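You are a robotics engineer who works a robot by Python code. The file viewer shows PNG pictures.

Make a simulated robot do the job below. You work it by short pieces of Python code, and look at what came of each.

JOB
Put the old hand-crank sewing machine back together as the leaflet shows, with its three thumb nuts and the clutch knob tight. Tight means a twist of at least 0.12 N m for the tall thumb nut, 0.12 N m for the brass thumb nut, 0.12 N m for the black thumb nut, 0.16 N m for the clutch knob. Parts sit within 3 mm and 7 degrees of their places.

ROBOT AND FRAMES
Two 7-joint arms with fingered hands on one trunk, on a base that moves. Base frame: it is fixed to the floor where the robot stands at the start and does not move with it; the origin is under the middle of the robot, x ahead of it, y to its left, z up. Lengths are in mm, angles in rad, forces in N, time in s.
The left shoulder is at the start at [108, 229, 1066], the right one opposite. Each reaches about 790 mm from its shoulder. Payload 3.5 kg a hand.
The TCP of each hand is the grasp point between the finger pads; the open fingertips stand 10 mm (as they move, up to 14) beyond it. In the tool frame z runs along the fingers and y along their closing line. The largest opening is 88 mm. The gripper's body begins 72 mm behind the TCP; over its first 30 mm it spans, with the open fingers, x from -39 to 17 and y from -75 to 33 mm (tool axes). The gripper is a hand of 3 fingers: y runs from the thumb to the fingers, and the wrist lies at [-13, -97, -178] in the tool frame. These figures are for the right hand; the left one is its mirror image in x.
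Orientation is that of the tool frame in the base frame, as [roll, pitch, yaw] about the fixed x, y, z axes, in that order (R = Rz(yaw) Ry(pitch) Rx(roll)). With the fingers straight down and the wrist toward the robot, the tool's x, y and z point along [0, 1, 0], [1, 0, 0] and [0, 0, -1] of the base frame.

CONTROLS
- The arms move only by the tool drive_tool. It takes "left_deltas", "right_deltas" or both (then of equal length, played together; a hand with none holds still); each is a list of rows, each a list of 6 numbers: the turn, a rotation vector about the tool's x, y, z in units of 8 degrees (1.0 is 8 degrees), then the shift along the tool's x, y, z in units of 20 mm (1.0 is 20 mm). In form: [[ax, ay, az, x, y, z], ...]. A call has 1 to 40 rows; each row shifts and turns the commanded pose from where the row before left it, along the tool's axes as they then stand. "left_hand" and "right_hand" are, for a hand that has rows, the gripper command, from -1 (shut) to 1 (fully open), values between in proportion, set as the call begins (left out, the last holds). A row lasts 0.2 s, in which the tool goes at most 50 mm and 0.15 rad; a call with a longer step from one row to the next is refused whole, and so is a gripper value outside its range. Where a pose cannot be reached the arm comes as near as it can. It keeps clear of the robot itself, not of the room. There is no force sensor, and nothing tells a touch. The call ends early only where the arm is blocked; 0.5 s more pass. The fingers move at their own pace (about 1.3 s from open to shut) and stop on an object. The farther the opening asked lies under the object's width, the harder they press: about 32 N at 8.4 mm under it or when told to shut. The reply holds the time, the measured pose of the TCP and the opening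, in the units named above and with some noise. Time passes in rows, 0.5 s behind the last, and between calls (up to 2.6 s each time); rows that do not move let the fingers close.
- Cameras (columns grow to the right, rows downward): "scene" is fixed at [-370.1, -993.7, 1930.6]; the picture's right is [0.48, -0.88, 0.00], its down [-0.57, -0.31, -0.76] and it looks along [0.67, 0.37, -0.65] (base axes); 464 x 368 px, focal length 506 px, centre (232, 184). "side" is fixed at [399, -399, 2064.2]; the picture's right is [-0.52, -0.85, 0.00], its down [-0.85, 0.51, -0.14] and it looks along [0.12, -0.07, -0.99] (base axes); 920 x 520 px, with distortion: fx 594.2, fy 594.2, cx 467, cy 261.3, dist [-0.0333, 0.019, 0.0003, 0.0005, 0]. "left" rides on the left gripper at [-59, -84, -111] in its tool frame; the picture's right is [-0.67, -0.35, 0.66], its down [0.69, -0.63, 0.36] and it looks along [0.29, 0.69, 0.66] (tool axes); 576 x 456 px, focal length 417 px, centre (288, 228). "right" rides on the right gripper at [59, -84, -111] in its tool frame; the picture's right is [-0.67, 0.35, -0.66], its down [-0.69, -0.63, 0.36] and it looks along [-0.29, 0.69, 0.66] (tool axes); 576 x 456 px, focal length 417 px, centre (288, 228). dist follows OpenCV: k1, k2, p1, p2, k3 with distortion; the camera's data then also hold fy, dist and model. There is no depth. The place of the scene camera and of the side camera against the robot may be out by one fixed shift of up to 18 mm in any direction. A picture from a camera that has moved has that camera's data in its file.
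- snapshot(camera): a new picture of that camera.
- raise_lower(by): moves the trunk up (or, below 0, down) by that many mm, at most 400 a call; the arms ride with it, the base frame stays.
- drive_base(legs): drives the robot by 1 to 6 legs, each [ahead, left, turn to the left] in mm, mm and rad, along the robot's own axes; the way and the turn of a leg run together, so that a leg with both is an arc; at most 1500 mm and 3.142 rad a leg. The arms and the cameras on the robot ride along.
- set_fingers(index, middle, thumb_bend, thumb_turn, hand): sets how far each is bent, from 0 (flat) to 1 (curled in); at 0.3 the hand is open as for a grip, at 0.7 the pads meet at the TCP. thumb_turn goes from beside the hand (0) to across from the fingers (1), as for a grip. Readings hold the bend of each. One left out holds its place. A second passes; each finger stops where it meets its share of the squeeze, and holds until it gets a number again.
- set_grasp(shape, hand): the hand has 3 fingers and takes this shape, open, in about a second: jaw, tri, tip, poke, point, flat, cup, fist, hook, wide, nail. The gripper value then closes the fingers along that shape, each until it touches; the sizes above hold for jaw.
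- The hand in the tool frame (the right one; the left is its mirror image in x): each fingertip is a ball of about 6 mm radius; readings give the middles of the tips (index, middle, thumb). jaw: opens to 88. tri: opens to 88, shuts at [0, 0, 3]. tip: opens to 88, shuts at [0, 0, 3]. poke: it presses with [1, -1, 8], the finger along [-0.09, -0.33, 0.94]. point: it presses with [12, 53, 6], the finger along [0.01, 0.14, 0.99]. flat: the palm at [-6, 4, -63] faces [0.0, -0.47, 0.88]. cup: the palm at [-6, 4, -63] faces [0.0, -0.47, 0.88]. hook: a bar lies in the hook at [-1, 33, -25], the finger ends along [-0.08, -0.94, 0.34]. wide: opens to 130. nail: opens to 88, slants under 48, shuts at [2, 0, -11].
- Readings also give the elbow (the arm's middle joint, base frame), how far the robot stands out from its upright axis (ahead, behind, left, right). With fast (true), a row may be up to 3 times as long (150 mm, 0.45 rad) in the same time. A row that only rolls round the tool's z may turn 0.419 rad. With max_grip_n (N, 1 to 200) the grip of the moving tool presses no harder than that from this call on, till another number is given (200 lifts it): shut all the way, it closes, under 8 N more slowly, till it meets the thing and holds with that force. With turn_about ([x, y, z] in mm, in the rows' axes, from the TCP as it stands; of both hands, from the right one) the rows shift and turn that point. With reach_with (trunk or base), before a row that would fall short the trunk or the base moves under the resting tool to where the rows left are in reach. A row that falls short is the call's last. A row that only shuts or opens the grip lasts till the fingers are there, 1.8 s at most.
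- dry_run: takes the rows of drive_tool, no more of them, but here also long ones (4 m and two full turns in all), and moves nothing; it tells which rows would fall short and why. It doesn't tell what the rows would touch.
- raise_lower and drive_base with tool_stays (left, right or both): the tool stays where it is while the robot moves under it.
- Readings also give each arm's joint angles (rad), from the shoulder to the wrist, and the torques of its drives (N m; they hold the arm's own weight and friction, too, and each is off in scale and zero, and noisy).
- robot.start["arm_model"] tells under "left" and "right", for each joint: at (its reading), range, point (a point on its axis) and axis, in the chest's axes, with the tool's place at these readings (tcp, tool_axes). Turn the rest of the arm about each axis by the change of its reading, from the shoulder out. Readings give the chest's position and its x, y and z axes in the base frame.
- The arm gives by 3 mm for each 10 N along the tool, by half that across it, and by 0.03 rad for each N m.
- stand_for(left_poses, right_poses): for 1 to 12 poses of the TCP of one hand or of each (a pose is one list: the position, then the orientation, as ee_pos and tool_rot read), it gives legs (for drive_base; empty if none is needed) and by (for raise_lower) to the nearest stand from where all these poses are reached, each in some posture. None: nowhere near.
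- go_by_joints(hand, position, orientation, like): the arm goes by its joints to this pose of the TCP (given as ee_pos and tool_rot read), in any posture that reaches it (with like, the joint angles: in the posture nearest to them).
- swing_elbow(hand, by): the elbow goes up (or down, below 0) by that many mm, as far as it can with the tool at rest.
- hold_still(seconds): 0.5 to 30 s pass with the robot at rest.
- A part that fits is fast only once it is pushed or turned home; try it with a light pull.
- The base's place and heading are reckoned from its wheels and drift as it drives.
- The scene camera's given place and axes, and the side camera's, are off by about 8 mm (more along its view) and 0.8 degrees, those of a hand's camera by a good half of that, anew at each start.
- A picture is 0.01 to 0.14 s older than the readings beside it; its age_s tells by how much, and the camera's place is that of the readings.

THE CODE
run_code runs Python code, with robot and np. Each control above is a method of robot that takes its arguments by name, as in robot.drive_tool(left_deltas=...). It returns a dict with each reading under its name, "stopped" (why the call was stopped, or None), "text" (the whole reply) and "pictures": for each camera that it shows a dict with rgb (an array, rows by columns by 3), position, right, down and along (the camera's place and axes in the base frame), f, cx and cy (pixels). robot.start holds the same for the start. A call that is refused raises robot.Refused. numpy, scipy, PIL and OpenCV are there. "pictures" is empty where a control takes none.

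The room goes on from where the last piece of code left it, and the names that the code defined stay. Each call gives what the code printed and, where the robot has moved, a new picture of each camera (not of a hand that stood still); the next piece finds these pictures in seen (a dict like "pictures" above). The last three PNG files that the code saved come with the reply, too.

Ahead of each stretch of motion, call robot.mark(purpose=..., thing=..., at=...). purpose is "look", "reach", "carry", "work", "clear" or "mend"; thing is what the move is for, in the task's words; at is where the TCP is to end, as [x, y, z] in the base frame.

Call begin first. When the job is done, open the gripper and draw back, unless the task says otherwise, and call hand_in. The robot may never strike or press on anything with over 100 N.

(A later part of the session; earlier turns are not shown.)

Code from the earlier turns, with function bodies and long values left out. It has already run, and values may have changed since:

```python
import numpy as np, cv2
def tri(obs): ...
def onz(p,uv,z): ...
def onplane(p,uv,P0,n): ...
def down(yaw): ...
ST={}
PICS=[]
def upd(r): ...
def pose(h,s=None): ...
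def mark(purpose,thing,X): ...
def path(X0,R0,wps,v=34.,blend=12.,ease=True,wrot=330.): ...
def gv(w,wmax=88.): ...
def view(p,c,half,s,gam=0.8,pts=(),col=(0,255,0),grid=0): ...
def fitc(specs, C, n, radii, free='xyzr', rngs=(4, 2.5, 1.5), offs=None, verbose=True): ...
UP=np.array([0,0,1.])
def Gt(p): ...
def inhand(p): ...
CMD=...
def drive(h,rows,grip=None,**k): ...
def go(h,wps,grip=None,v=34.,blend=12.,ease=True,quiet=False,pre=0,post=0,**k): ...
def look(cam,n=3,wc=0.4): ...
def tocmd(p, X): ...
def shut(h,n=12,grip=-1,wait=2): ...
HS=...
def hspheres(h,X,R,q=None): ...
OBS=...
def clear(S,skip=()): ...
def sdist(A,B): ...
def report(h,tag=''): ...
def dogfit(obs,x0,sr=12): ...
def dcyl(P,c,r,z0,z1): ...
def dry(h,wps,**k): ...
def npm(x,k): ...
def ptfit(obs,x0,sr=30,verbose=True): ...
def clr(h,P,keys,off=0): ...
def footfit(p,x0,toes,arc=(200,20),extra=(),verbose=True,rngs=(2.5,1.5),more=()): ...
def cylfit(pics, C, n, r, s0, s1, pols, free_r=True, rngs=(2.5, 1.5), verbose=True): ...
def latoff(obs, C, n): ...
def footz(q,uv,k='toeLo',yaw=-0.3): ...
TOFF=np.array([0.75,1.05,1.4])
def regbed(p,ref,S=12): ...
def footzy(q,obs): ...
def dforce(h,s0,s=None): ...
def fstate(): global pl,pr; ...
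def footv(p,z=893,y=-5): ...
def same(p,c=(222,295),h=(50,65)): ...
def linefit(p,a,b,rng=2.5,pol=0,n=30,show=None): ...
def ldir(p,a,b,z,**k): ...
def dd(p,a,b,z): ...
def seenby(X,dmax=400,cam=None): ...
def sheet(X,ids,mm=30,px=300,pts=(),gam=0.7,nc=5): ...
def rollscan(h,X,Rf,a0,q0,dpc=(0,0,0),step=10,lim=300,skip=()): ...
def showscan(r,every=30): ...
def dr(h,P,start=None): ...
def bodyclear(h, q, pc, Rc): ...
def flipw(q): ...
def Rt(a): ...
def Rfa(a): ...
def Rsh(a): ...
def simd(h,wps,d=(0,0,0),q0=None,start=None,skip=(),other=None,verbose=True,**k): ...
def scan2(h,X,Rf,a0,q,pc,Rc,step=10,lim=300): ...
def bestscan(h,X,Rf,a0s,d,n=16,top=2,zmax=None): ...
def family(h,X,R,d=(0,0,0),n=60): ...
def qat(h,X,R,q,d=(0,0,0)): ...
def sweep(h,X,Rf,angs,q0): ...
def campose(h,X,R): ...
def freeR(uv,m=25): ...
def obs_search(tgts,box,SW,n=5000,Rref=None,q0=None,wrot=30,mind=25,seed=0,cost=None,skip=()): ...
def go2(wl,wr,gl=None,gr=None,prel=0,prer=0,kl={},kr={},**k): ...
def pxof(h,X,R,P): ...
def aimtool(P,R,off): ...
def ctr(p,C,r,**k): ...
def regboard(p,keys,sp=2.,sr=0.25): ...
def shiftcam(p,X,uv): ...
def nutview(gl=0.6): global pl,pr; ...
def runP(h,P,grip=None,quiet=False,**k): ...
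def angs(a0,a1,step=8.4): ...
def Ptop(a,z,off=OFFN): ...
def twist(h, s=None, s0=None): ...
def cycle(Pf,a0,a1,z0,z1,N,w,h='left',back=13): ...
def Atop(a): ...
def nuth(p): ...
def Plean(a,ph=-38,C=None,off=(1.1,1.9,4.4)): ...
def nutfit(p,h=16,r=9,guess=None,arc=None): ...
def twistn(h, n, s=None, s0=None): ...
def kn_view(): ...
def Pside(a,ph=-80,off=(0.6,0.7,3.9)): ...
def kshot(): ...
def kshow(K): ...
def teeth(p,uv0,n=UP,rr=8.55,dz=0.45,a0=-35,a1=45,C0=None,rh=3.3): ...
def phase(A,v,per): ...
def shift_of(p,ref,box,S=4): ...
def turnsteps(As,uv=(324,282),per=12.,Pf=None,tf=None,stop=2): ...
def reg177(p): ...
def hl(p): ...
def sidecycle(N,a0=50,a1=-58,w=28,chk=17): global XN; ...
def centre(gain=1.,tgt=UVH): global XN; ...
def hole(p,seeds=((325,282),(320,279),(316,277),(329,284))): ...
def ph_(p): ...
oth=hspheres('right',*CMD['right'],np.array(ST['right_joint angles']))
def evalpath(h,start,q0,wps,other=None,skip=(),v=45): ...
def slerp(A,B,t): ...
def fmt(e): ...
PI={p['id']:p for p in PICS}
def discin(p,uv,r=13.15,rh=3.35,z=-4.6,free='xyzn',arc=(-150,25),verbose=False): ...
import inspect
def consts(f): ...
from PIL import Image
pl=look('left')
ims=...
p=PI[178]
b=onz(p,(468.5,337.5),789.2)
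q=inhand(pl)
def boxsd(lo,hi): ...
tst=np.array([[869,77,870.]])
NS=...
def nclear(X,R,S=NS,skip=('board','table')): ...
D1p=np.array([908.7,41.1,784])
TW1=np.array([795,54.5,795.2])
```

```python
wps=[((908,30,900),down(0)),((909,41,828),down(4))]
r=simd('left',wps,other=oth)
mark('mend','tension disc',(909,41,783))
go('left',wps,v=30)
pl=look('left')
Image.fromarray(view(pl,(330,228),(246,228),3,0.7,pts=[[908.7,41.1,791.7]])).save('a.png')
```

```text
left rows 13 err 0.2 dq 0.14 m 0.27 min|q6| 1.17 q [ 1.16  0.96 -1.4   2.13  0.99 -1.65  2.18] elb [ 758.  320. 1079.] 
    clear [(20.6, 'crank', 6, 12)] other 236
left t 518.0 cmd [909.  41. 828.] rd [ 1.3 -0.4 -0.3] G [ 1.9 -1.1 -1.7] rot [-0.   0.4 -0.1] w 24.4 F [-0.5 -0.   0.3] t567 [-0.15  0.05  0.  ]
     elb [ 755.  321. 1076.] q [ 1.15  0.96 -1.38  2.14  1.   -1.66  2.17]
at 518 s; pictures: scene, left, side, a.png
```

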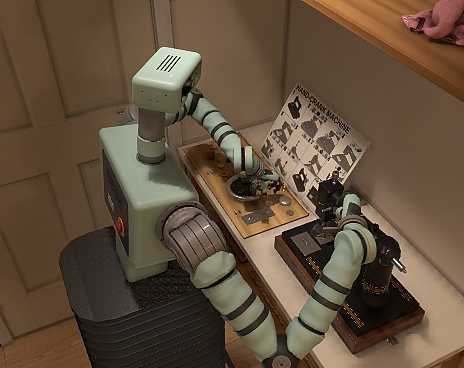

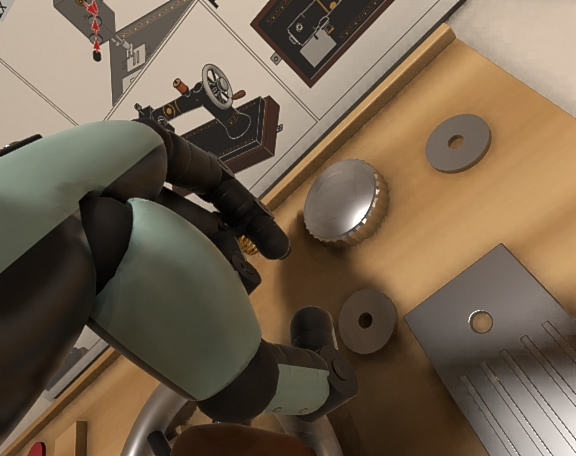

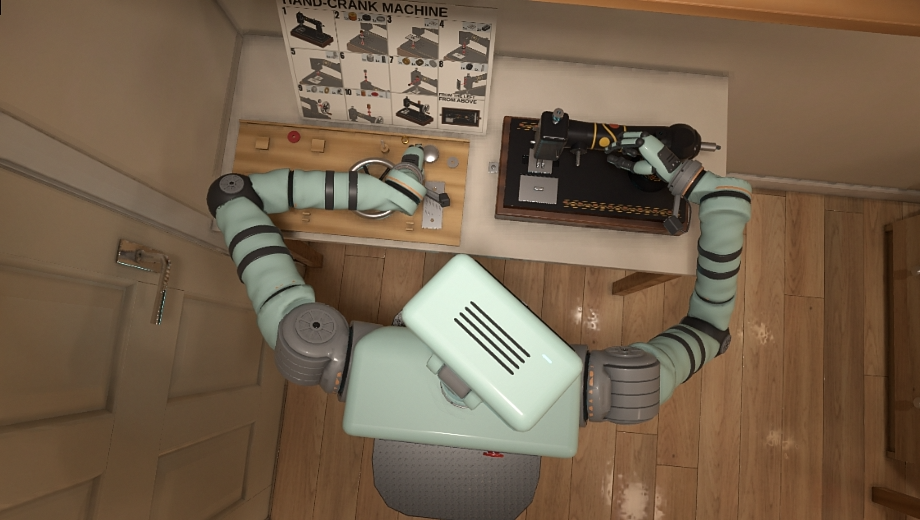

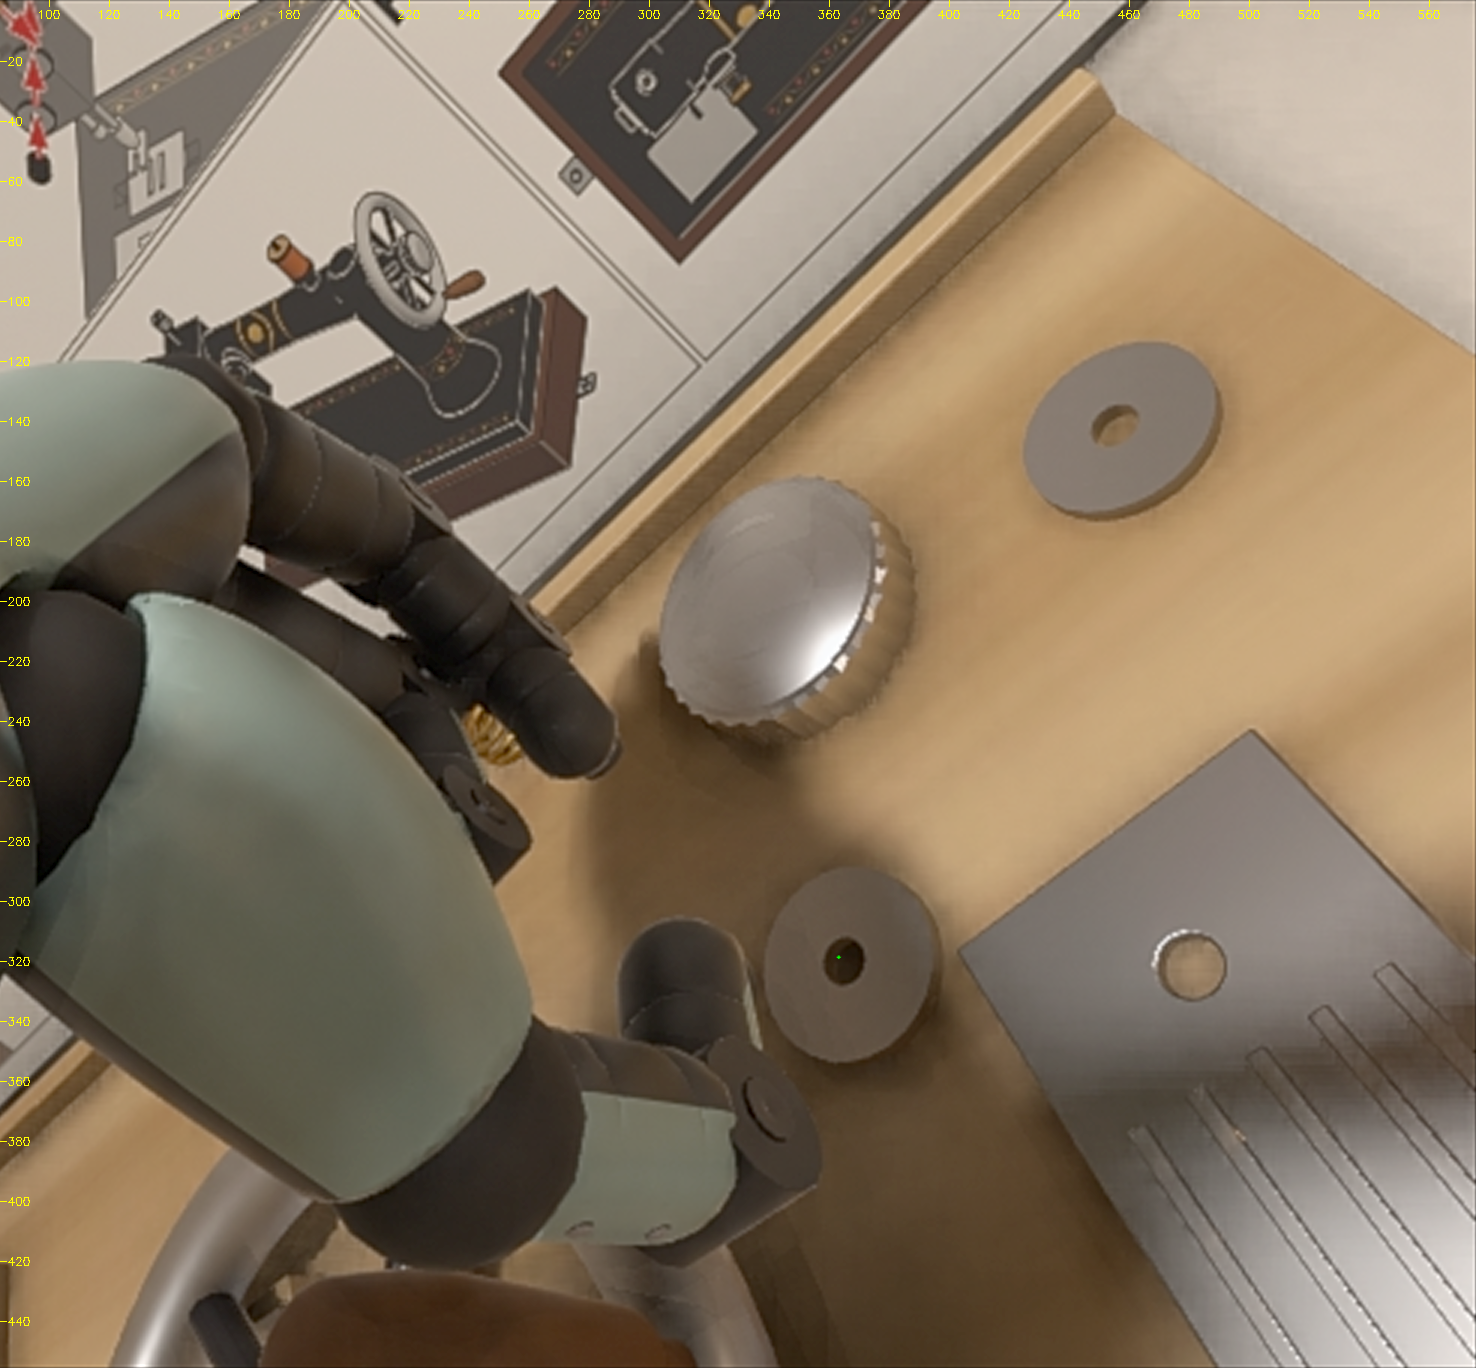

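```python
def topfit(p,uv,z,r=13.15,rh=3.35,free='xy'):
    C=onz(p,uv,z)
    return fitc([(p,0,{}),(p,1,{})],C,UP,[r,rh],free=free,rngs=(3,2,1.2))
f1=topfit(pl,(365,320),791.7); f1n=topfit(pl,(365,320),791.7,free='xyzn'); f2=topfit(pl,(455,141.5),791.7,free='xy');f2n=topfit(pl,(455,141.5),791.7,free='xyzn')
pA=[p for p in PICS if p['cam']=='left'][-2]; print(pA['id'],pl['id'])
print('fp corner',tri([(pA,(488,407)),(pl,(501,242.5))]))
print('disc2',tri([(pA,(414.7,374)),(pl,(455,141.5))]))
for z in (793,796,799): print(z,onz(pl,(403,316.5),z),onz(pl,(501,242.5),z),onz(pl,(481,321.5),z))
for z in (797,800,803,806): print('knob',z,onz(pl,(340,197),z))
print('tocmd',tocmd(pl,f1['C']),tocmd(pl,f2['C']))
Image.fromarray(np.hstack([view(pl,(368,320),(50,50),8,0.5,pts=f1['rings']),view(pl,(345,203),(55,50),8,0.7)])).save('a.png')
```

```text
C [907.81  40.59 791.7 ] n  r [13.15  3.35] o [0. 0.] N [69, 72] med 0.29
C [908.72  41.39 789.92] n [-0.002, 0.001, 1.0] r [13.15  3.35] o [0. 0.] N [69, 72] med 0.23
C [947.32 -30.18 791.7 ] n  r [13.15  3.35] o [0. 0.] N [71, 70] med 0.34
C [949.35 -30.45 789.2 ] n [-0.005, -0.004, 1.0] r [13.15  3.35] o [0. 0.] N [70, 72] med 0.12
315 318
fp corner (array([901.89, -16.65, 788.63]), array([0.39, 0.39]))
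disc2 (array([947.64, -29.92, 791.28]), array([0.29, 0.29]))
793 [898.9   25.91 793.  ] [899.83 -17.06 793.  ] [881.75   3.96 793.  ]
796 [897.45  24.99 796.  ] [898.37 -17.07 796.  ] [880.67   3.51 796.  ]
799 [896.01  24.08 799.  ] [896.91 -17.09 799.  ] [879.59   3.05 799.  ]
knob 797 [962.43  21.54 797.  ]
knob 800 [959.57  20.69 800.  ]
knob 803 [956.72  19.84 803.  ]
knob 806 [953.86  18.99 806.  ]
tocmd [906.86  41.02 792.3 ] [946.36 -29.74 792.3 ]
at 518 s; pictures: a.png
```

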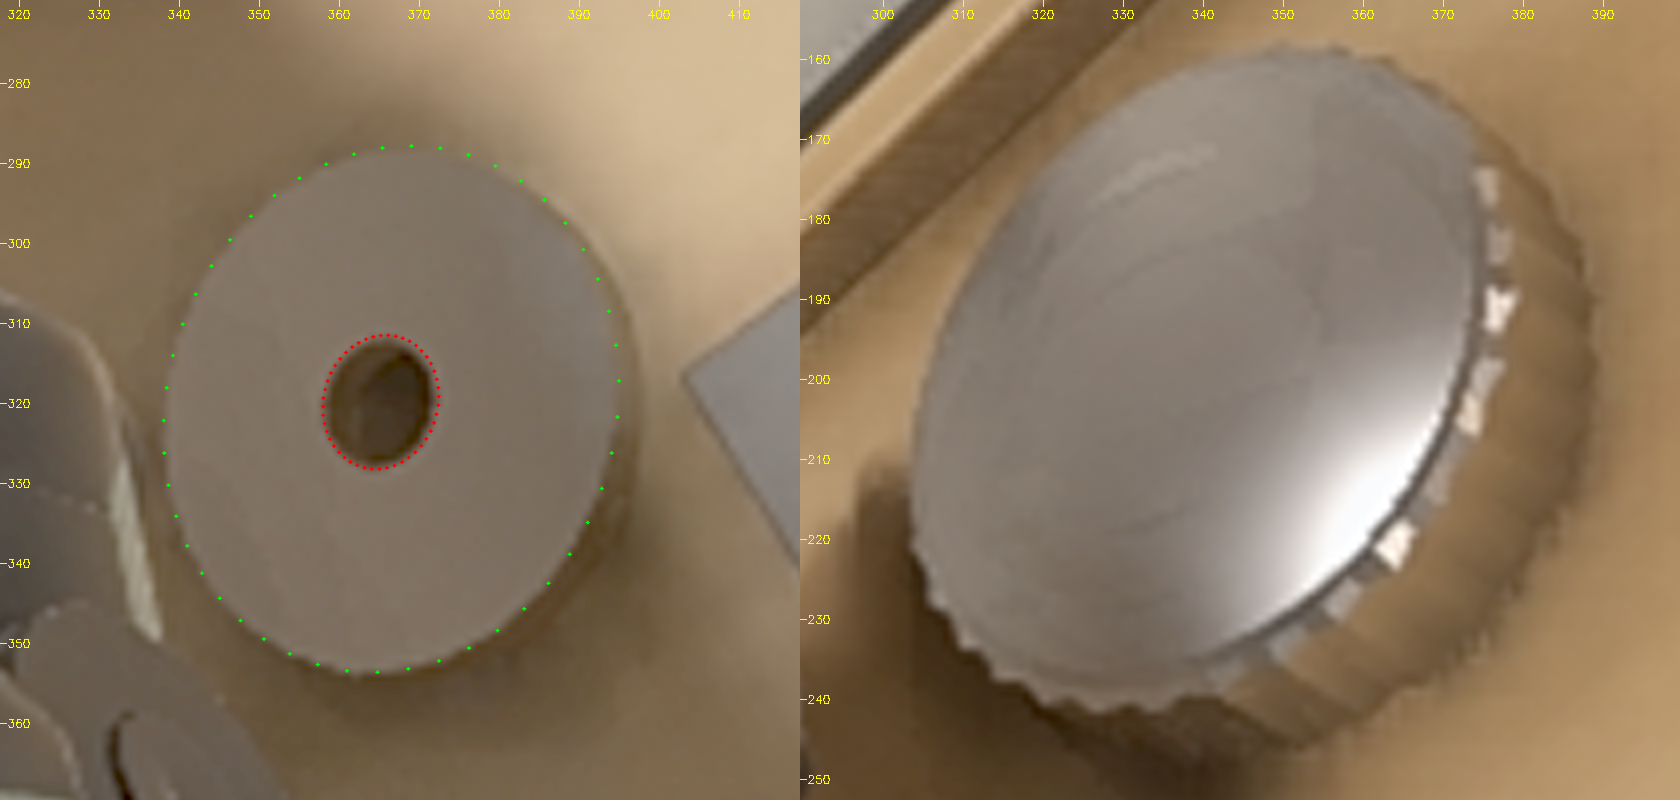

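```python
Rg=down(4)
Cc=np.array([907.3,41.4,0]); X=aimtool(Cc,Rg,(-0.8,1.0,0)); X[2]=788.5
go('left',[(X+[0,0,14],Rg),(X,Rg)],v=14,blend=5)
pl=look('left'); s0=ST.copy()
q=inhand(pl); f=discin(pl,(298,285),z=-3,free='xyz',verbose=True)
Image.fromarray(view(q,(300,285),(75,75),6,0.6,pts=f['rings'])).save('a.png')
```

```text
left t 519.3 cmd [906.2  42.1 788.5] rd [ 2.1 -0.6 -0.8] G [ 0.5 -0.2 -1.6] rot [-0.   0.3 -0. ] w 24.4 F [-1.3  0.5  1.7] t567 [-0.1   0.07 -0.04]
C [-0.27  2.14 -1.74] n  r [13.15  3.35] o [0. 0.] N [44, 72] med 0.25
Traceback (most recent call last):
  File "code319", line 6, in <module>
    Image.fromarray(view(q,(300,285),(75,75),6,0.6,pts=f['rings'])).save('a.png')
                                                       ~^^^^^^^^^
TypeError: tuple indices must be integers or slices, not str
at 519 s; pictures: scene, left, side
```

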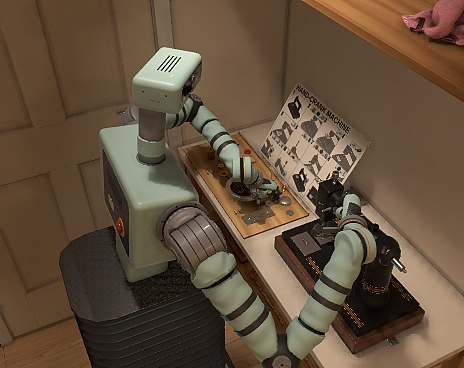

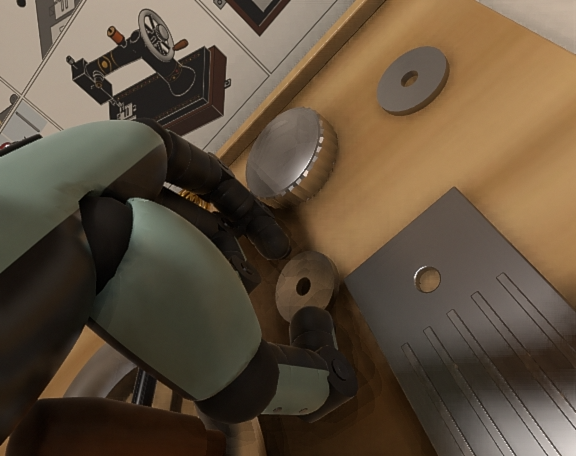

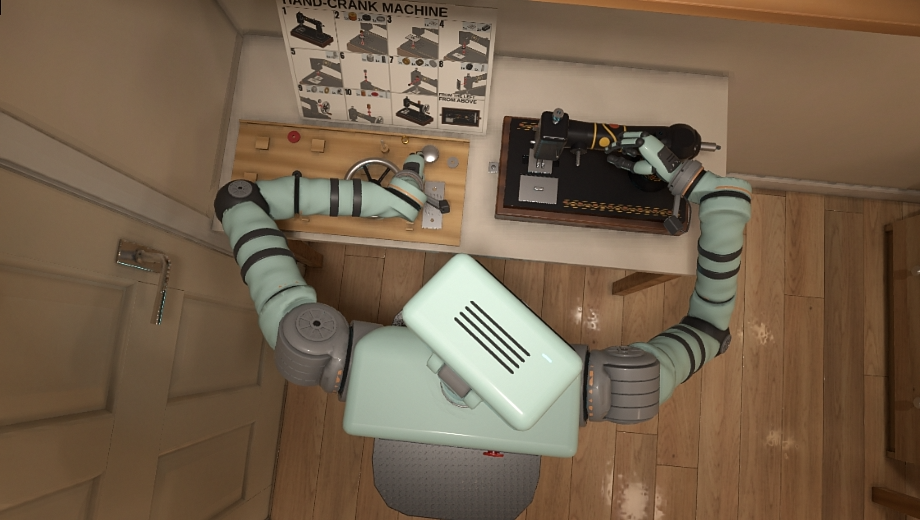

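```python
print([type(x) for x in f])
fa=discin(PI[306],(295.5,283),z=-5,free='xyz',verbose=True)
ff=[x for x in f if isinstance(x,dict) and 'rings' in x][0]
Image.fromarray(np.hstack([view(q,(305,285),(65,65),6,0.5,pts=ff['rings']),view(PI[306],(305,285),(65,65),6,0.6)])).save('a.png')
print(ST['left_fingertips'])
print('fp',tri([(pl,(455,186.5)),([p for p in PICS if p['id']==318][0],(501,242.5)),(pA,(488,407))]))
```

```text
[<class 'dict'>, <class 'dict'>]
C [-0.41  1.98 -6.07] n  r [13.15  3.35] o [0. 0.] N [43, 65] med 0.14
[[-1.9, 19.5, -9.6], [7.4, -2.5, -39.9], [-1.7, -17.9, -10.4]]
fp (array([901.88, -16.77, 788.65]), array([0.23, 0.27, 0.5 ]))
at 519 s; pictures: a.png
```

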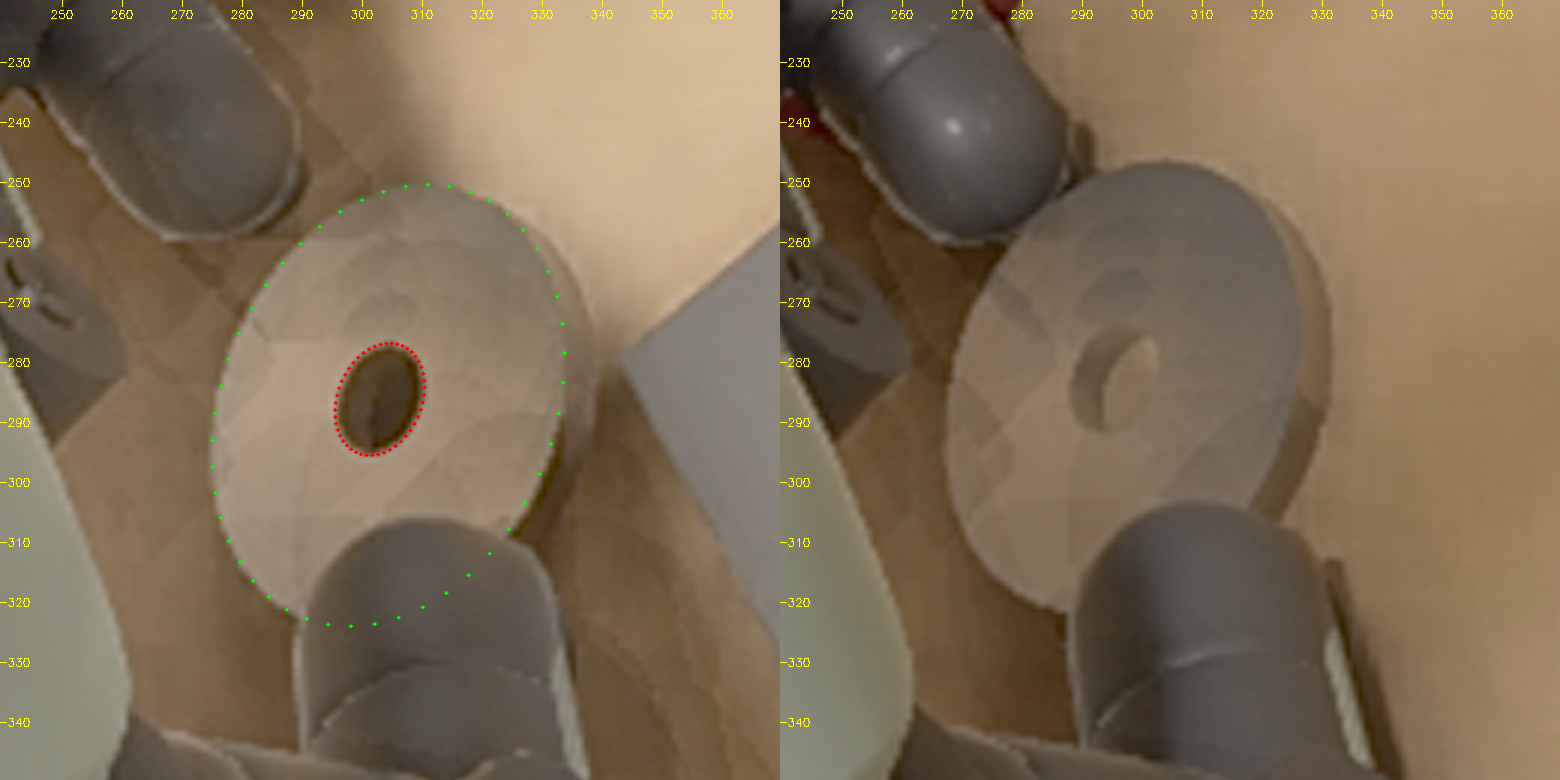

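```python
OBS['fplate']=boxsd((795,-17,785),(901,26,795))
OBS['knob']=(lambda P:(lambda d:np.linalg.norm(np.maximum(d,0),axis=1)+np.minimum(d.max(1),0))(np.c_[np.hypot(P[:,0]-961,P[:,1]-21.5)-19,P[:,2]-803]))
X=CMD['left'][0]+Rg@np.array([0.3,0.8,0]); 
for z in (783.8,782.6):
    X[2]=z; go('left',[(X.copy(),Rg)],v=6,quiet=True); print(z,dforce('left',s0),pose('left')[0],ST['left_fingertips'])
pl=look('left'); f=discin(pl,(296,284),z=-6,free='xyz',verbose=True)
```

```text
783.8 [ 0.3 -0.2 -0.5] [907.31  42.89 785.2 ] [[-1.9, 19.5, -9.6], [7.4, -2.5, -39.9], [-1.7, -17.9, -10.4]]
782.6 [ 0.4 -0.1  0.8] [907.39  42.95 785.  ] [[-1.9, 19.5, -9.6], [7.4, -2.5, -39.9], [-1.7, -17.9, -10.4]]
C [-1.18  1.68 -6.1 ] n  r [13.15  3.35] o [0. 0.] N [44, 72] med 0.23
at 520 s; pictures: scene, left, side
```

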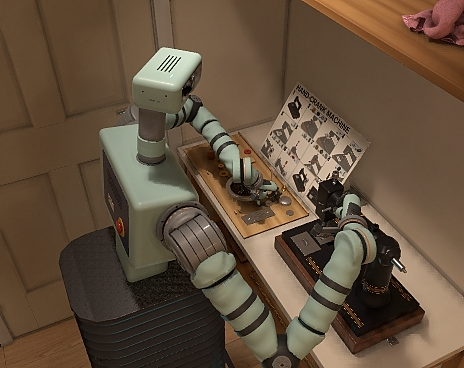

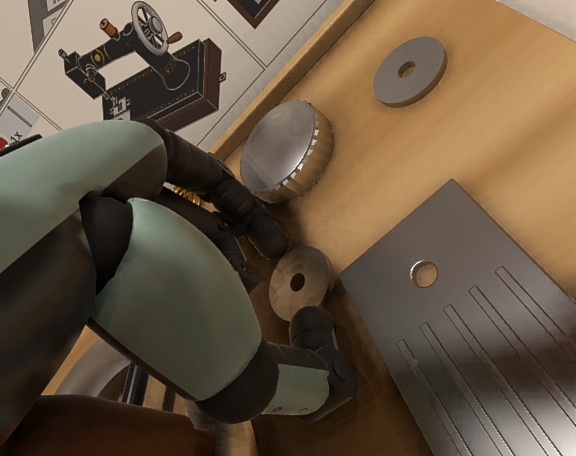

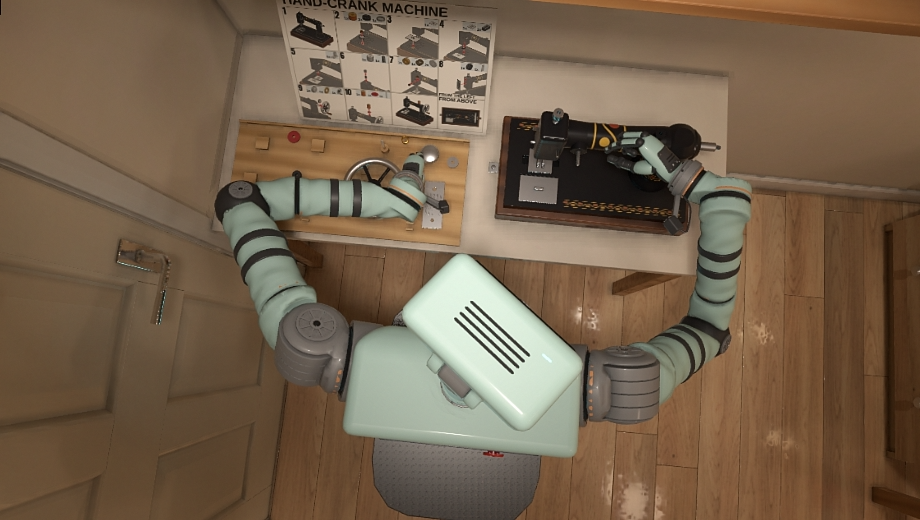

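```python
def nsim(wps,S=NS,start=None,skip=('board','table'),h='left'):
    X0,R0=start if start is not None else CMD[h]
    P=path(X0,R0,wps,v=8)
    best={}
    for i,(X,R) in enumerate(P):
        for c,k,j in nclear(X,R,S,skip):
            if k not in best or c<best[k][0]: best[k]=(c,k,j,i)
    print('nclear',len(P),sorted(best.values())[:4])
X0=CMD['left'][0].copy()
wpT=[(X0+[0,0,24],Rg),((875,30,818),down(-6)),((816,48,812),down(-15))]
nsim(wpT); simd('left',wpT)
shut('left',5)
drive('left',[[0,0,0,0,0,-0.4]]*3); report('left')
pl=look('left'); f=discin(pl,(300,283),z=-5.5,free='xyz',verbose=True); print(ST['left_fingertips'])
Image.fromarray(view(pl,(305,285),(65,65),6,0.6)).save('a.png')
```

```text
nclear 20 [(6.8, 'knob', 1, 0), (7.9, 'fplate', 7, 0), (11.4, 'crank', 11, 0), (22.1, 'wheel', 8, 4)]
left rows 7 err 0.2 dq 0.09 m 0.1 min|q6| 1.5 q [ 1.03  1.11 -1.5   2.42  0.71 -1.5   1.99] elb [ 718.  360. 1073.] 
    clear [(-7.0, 'board', 0, 0), (11.3, 'fplate', 0, 2)] 
width 20.9 [[-1.7, 16.3, -10.8], [6.7, -2.4, -44.8], [-1.6, -16.9, -12.0]] t 521.3
left t 522.3 cmd [907.   42.5 806.6] rd [-0.1 -0.   0.5] G [0.1 0.9 0.8] rot [-0.   0.2 -0.1] w 19.0 F [-0.4 -0.1  0.4] t567 [ 0.03  0.06 -0.04]
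C [-3.07 -1.03 -6.28] n  r [13.15  3.35] o [0. 0.] N [42, 62] med 0.13
[[-1.5, 15.5, -9.9], [7.7, -1.6, -48.1], [-2.3, -17.6, -11.1]]
at 522 s; pictures: scene, left, side, a.png
```

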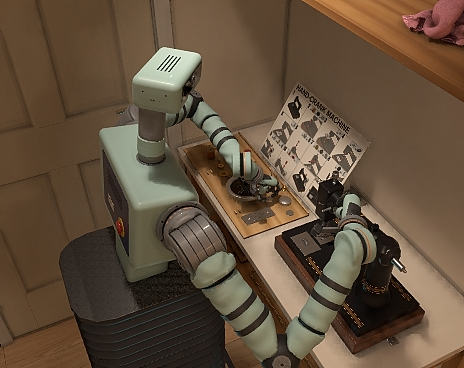

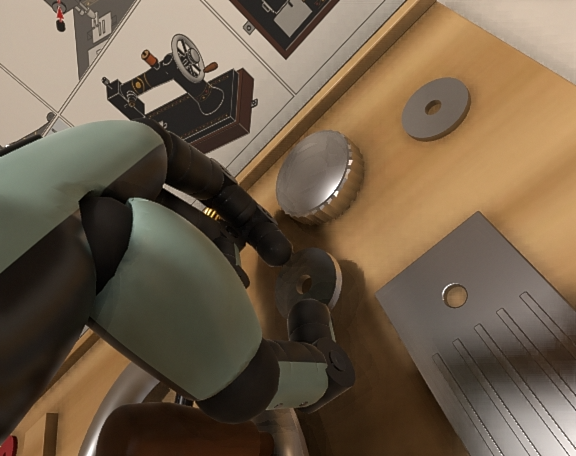

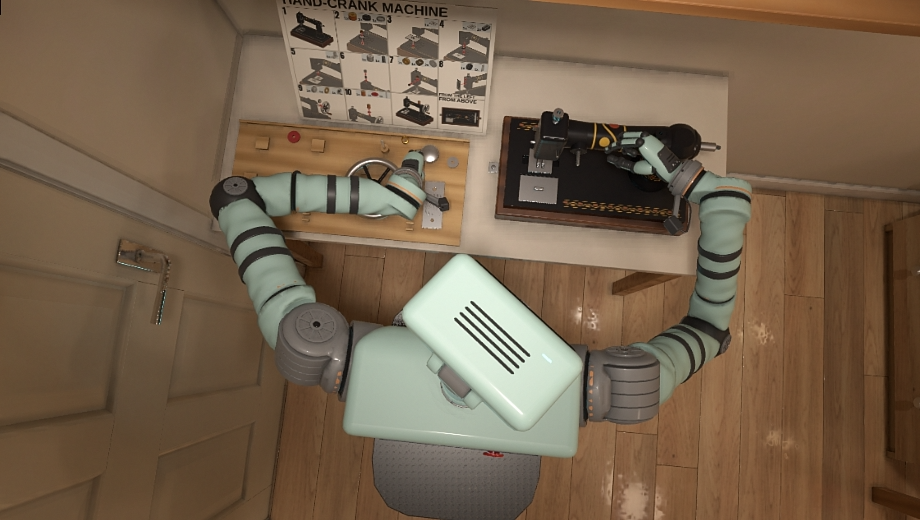

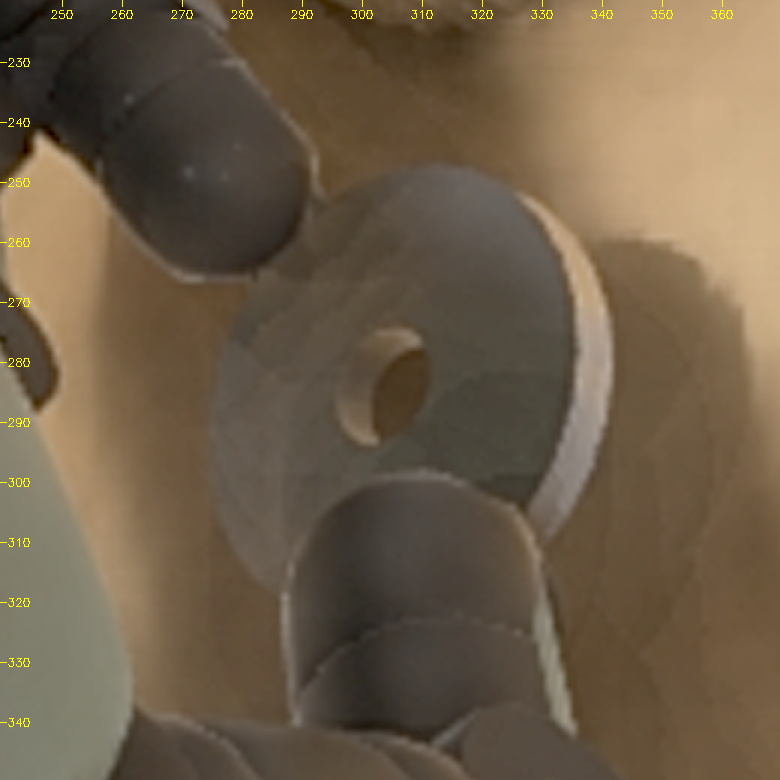

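```python
mark('mend','tension disc',(796,54,791))
go('left',[((875,31,814),down(-6)),((816,48,806),down(-15))],v=20)
pl=look('left'); f=discin(pl,(303,284),z=-6,free='xyzn',verbose=True); print(ST['left_fingertips'])
Image.fromarray(view(pl,(340,310),(100,90),6,0.6,pts=[[796.4,54.1,795.2]])).save('a.png')
```

```text
left t 524.1 cmd [816.  48. 806.] rd [ 0.7 -0.2  1.9] G [ 0.2 -0.4  2.2] rot [ 0.3 -0.1  0.2] w 19.0 F [-0.4 -0.2  0.8] t567 [ 0.04  0.07 -0.04]
     elb [ 718.  357. 1072.] q [ 1.03  1.09 -1.51  2.41  0.69 -1.51  2.01]
C [-2.8  -0.37 -5.32] n [0.056, 0.005, 0.998] r [13.15  3.35] o [0. 0.] N [45, 59] med 0.11
[[-1.5, 15.5, -9.9], [7.7, -1.6, -48.1], [-2.3, -17.6, -11.1]]
at 524 s; pictures: scene, left, side, a.png
```

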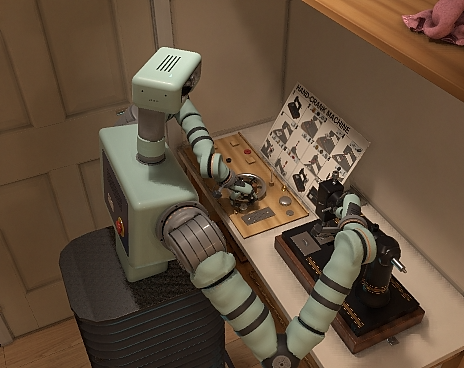

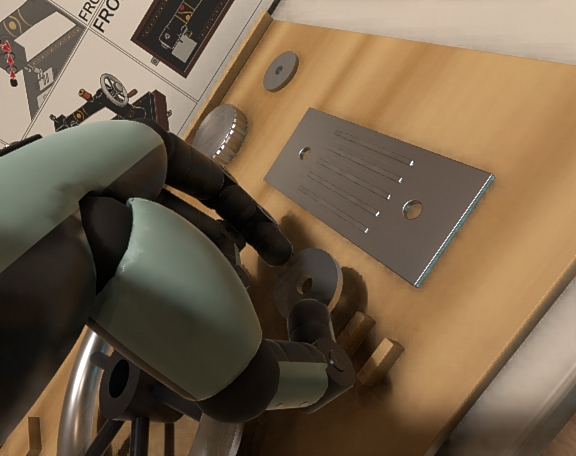

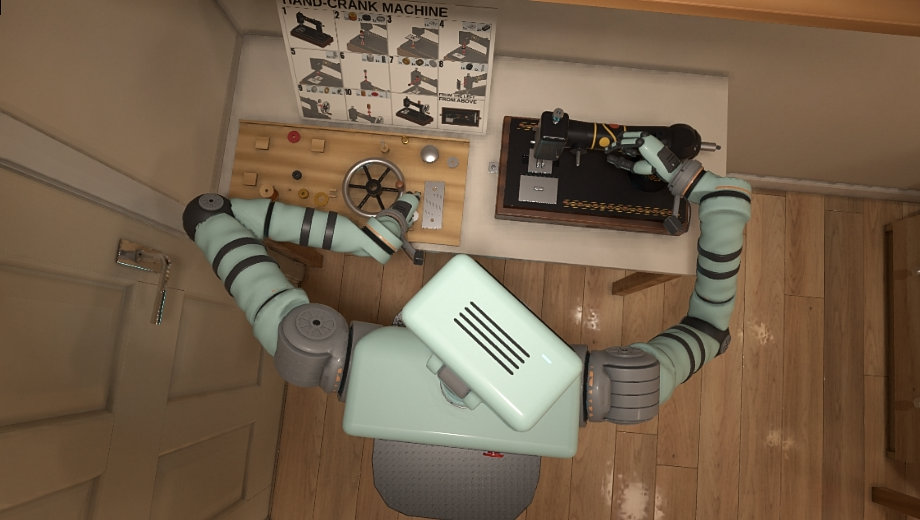

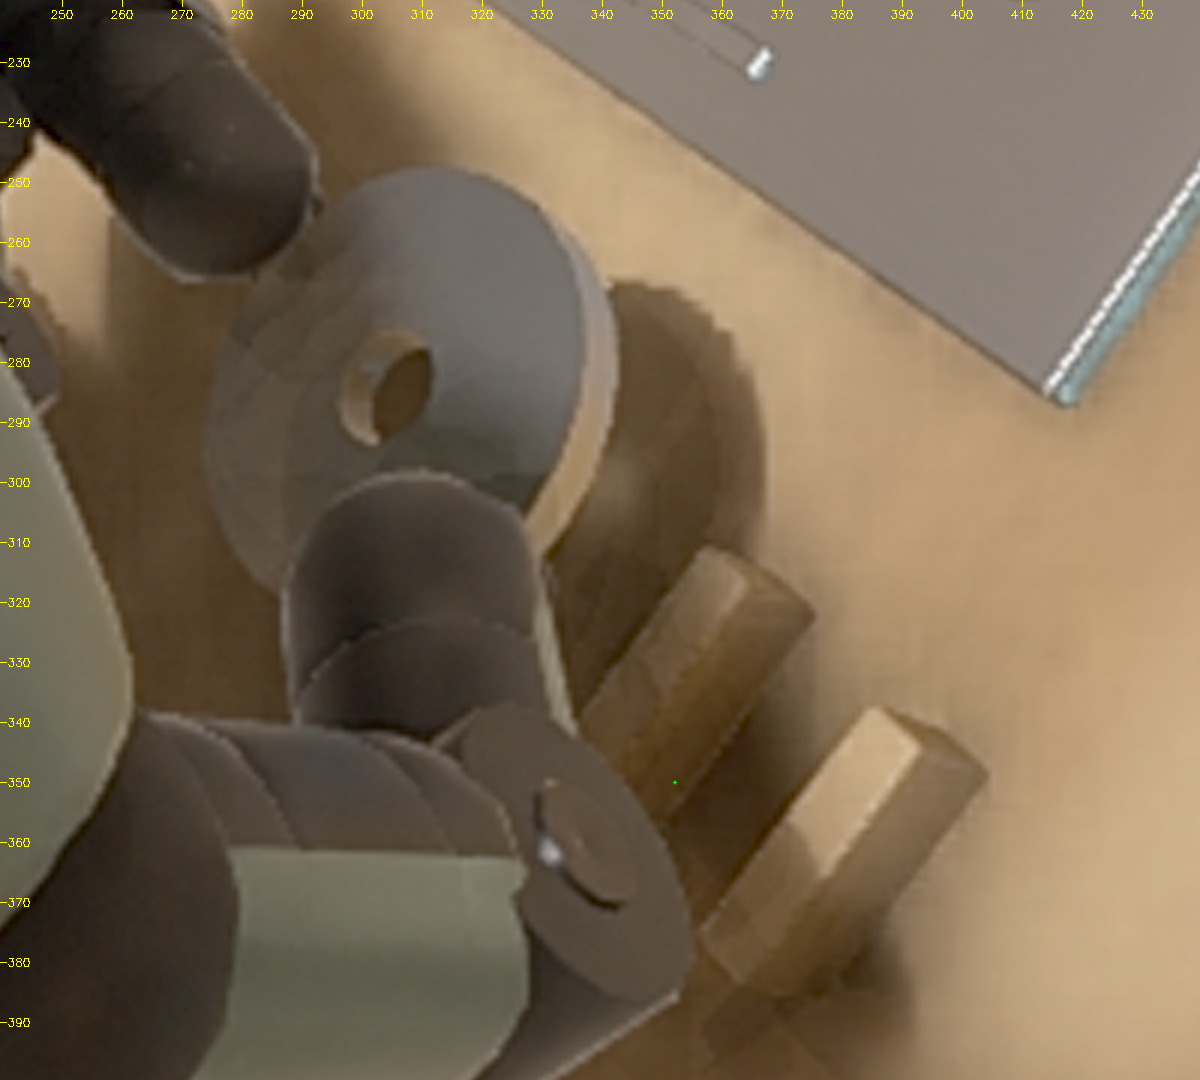

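```python
pts=[onz(pl,uv,795.2) for uv in [(358,310.5),(364.5,315.5),(385.5,337),(393,343.5),(357,374.5),(364,382.5)]]
print(np.array(pts)); print(onz(pl,(404.3,348.7),789.2),onz(pl,(375.5,321.7),789.2))
TW1=np.array([(pts[0][0]+pts[3][0])/2,(pts[2][1]+pts[3][1]+pts[4][1]+pts[5][1])/4,795.2]); print(TW1,tocmd(pl,TW1))
pFP=pl
print('fp',[onz(pl,uv,792) for uv in [(310,108),(492,174),(414,285),(263,177)]], onz(pl,(418,287.5),789.2))
```

```text
[[803.46  42.89 795.2 ]
 [800.22  42.64 795.2 ]
 [789.37  43.14 795.2 ]
 [786.02  43.04 795.2 ]
 [789.69  58.55 795.2 ]
 [786.13  58.6  795.2 ]]
[785.1   43.02 789.2 ] [799.17  42.85 789.2 ]
[794.74  50.83 795.2 ] [794.45  51.01 793.97]
fp [array([898.22, -15.93, 792.  ]), array([794.63, -18.22, 792.  ]), array([793.88,  24.67, 792.  ]), array([899.38,  25.98, 792.  ])] [793.82  24.71 789.2 ]
at 524 s; pictures: none, as the robot has not moved
```

```python
Rp_=down(-15)
X=aimtool(np.array([794.8,51.0,0]),Rp_,(-2.8,-0.4,0)); X[2]=790.8
s0=ST.copy()
go('left',[(X+[2,0,8],Rp_),(X,Rp_)],v=10,blend=4); print(dforce('left',s0))
pl=look('left'); f=discin(pl,(303,284),z=-6,free='xyzn',verbose=True); print(ST['left_fingertips'])
print('disc world',Gt(pl)[0]+Gt(pl)[1]@f[1]['C'] if 'C' in f[1] else Gt(pl)[0]+Gt(pl)[1]@f[0]['C'])
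Image.fromarray(view(pl,(320,290),(70,65),8,0.6,pts=pts)).save('a.png')
```

```text
left t 525.3 cmd [795.9  53.6 790.8] rd [ 1.3 -0.6  2.2] G [0.3 0.1 1. ] rot [ 0.2 -0.2  0.2] w 19.3 F [-2.5  1.9  8.1] t567 [ 0.28  0.29 -0.05]
[-1.2  1.6  6.3]
C [-2.64  0.15 -5.33] n [0.002, -0.0, 1.0] r [13.15  3.35] o [0. 0.] N [45, 63] med 0.12
[[-2.3, 15.1, -10.9], [7.7, -1.6, -48.1], [-2.3, -17.6, -11.1]]
disc world [795.86  50.87 797.09]
at 525 s; pictures: scene, left, side, a.png
```

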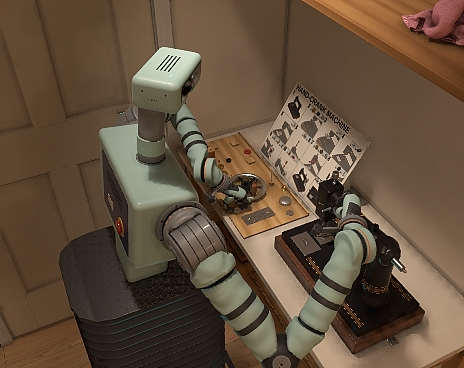

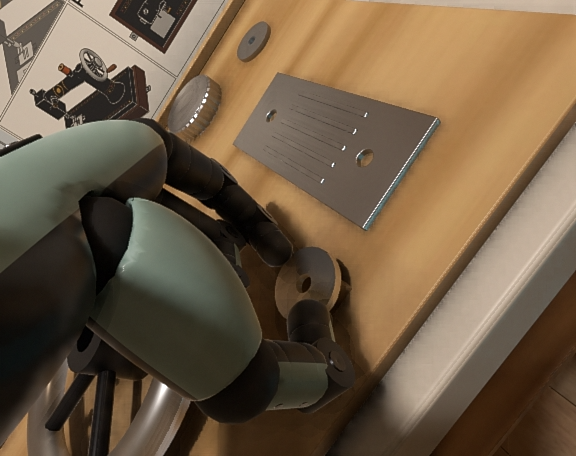

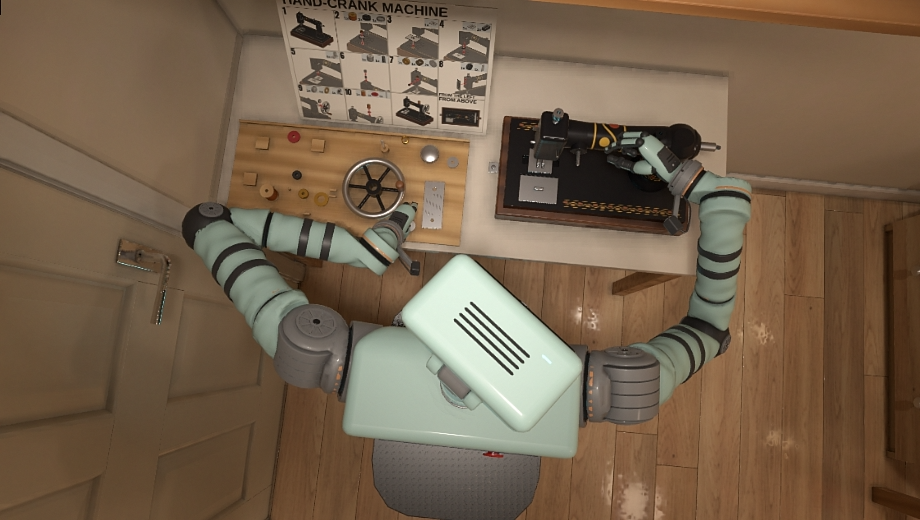

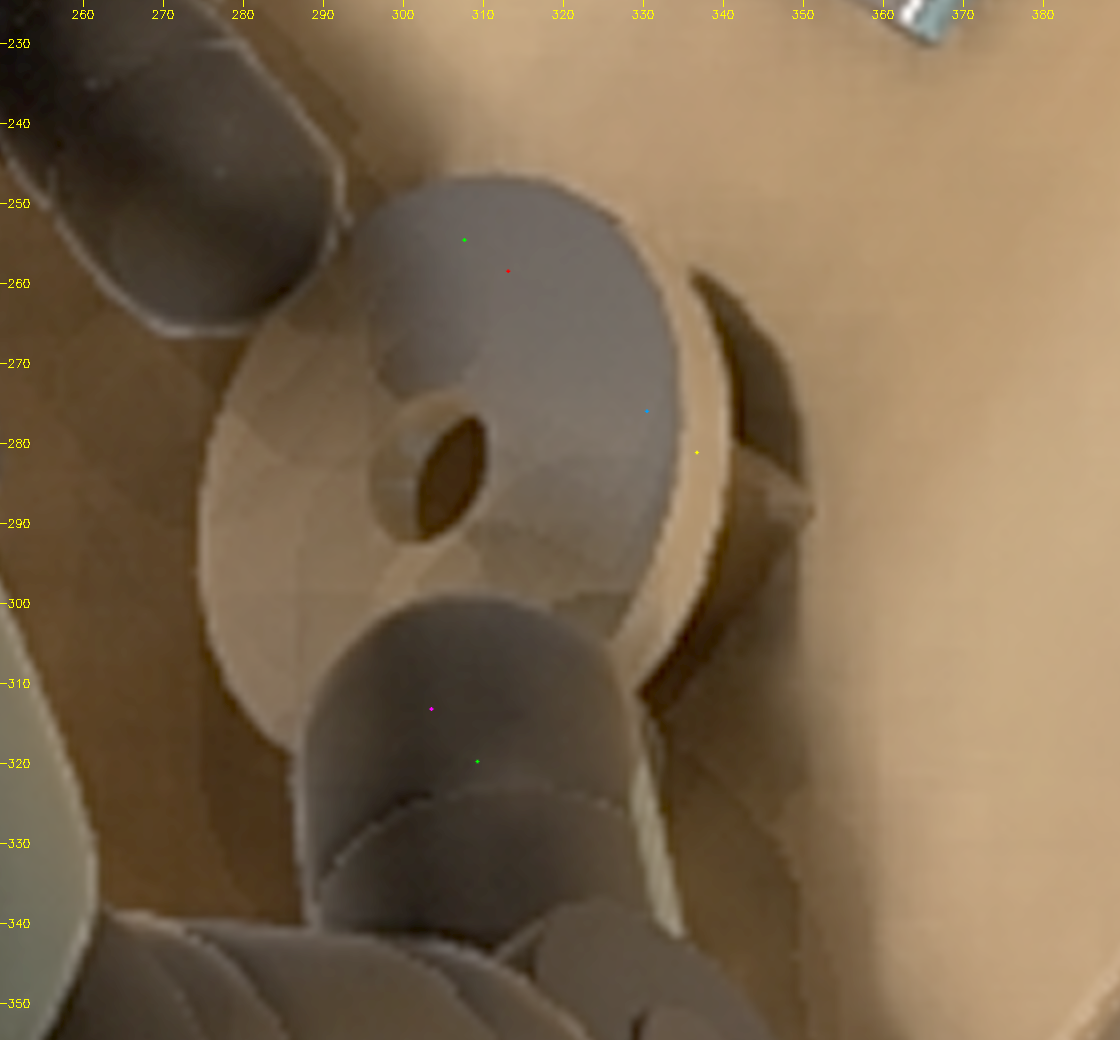

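```python
Xd=CMD['left'][0]+Rp_@np.array([-2.64,0.15,0])
drive('left',[[0,0,0,0,0,-0.05]],grip=gv(33)); drive('left',[[0,0,0,0,0,-0.4],[0,0,0,0,0,-0.45]])
upd(robot.set_grasp(shape='tri',hand='left')); print(ST['left_fingertips'],ST['left_width'])
X=aimtool(Xd,Rp_,(1.0,2.0,0)); X[2]=800.5
go('left',[(X,Rp_)],grip=gv(36),v=4,post=1)
pl=look('left'); f=discin(pl,(305,290),z=3,free='xyz',verbose=True); print(ST['left_fingertips'])
q=inhand(pl)
Image.fromarray(view(q,(310,285),(90,85),6,0.6,pts=[np.array(ST['left_fingertips'])+TOFF])).save('a.png')
```

```text
[[-6.7, 48.8, 1.9], [6.6, 43.0, 3.4], [-2.3, -49.1, 1.7]] 77.4
left t 530.1 cmd [793.2  50.6 800.5] rd [-0.3 -0.3  0.5] G [0.1 0.4 0.9] rot [ 0.3 -0.1  0.3] w 35.8 F [-0.5  0.2  0.3] t567 [-0.09  0.01  0.03]
C [0.85 2.4  3.06] n  r [13.15  3.35] o [0. 0.] N [44, 65] med 0.1
[[-6.7, 23.9, 2.9], [6.6, 24.1, 3.1], [0.4, -24.5, 3.0]]
at 530 s; pictures: scene, left, side, a.png
```

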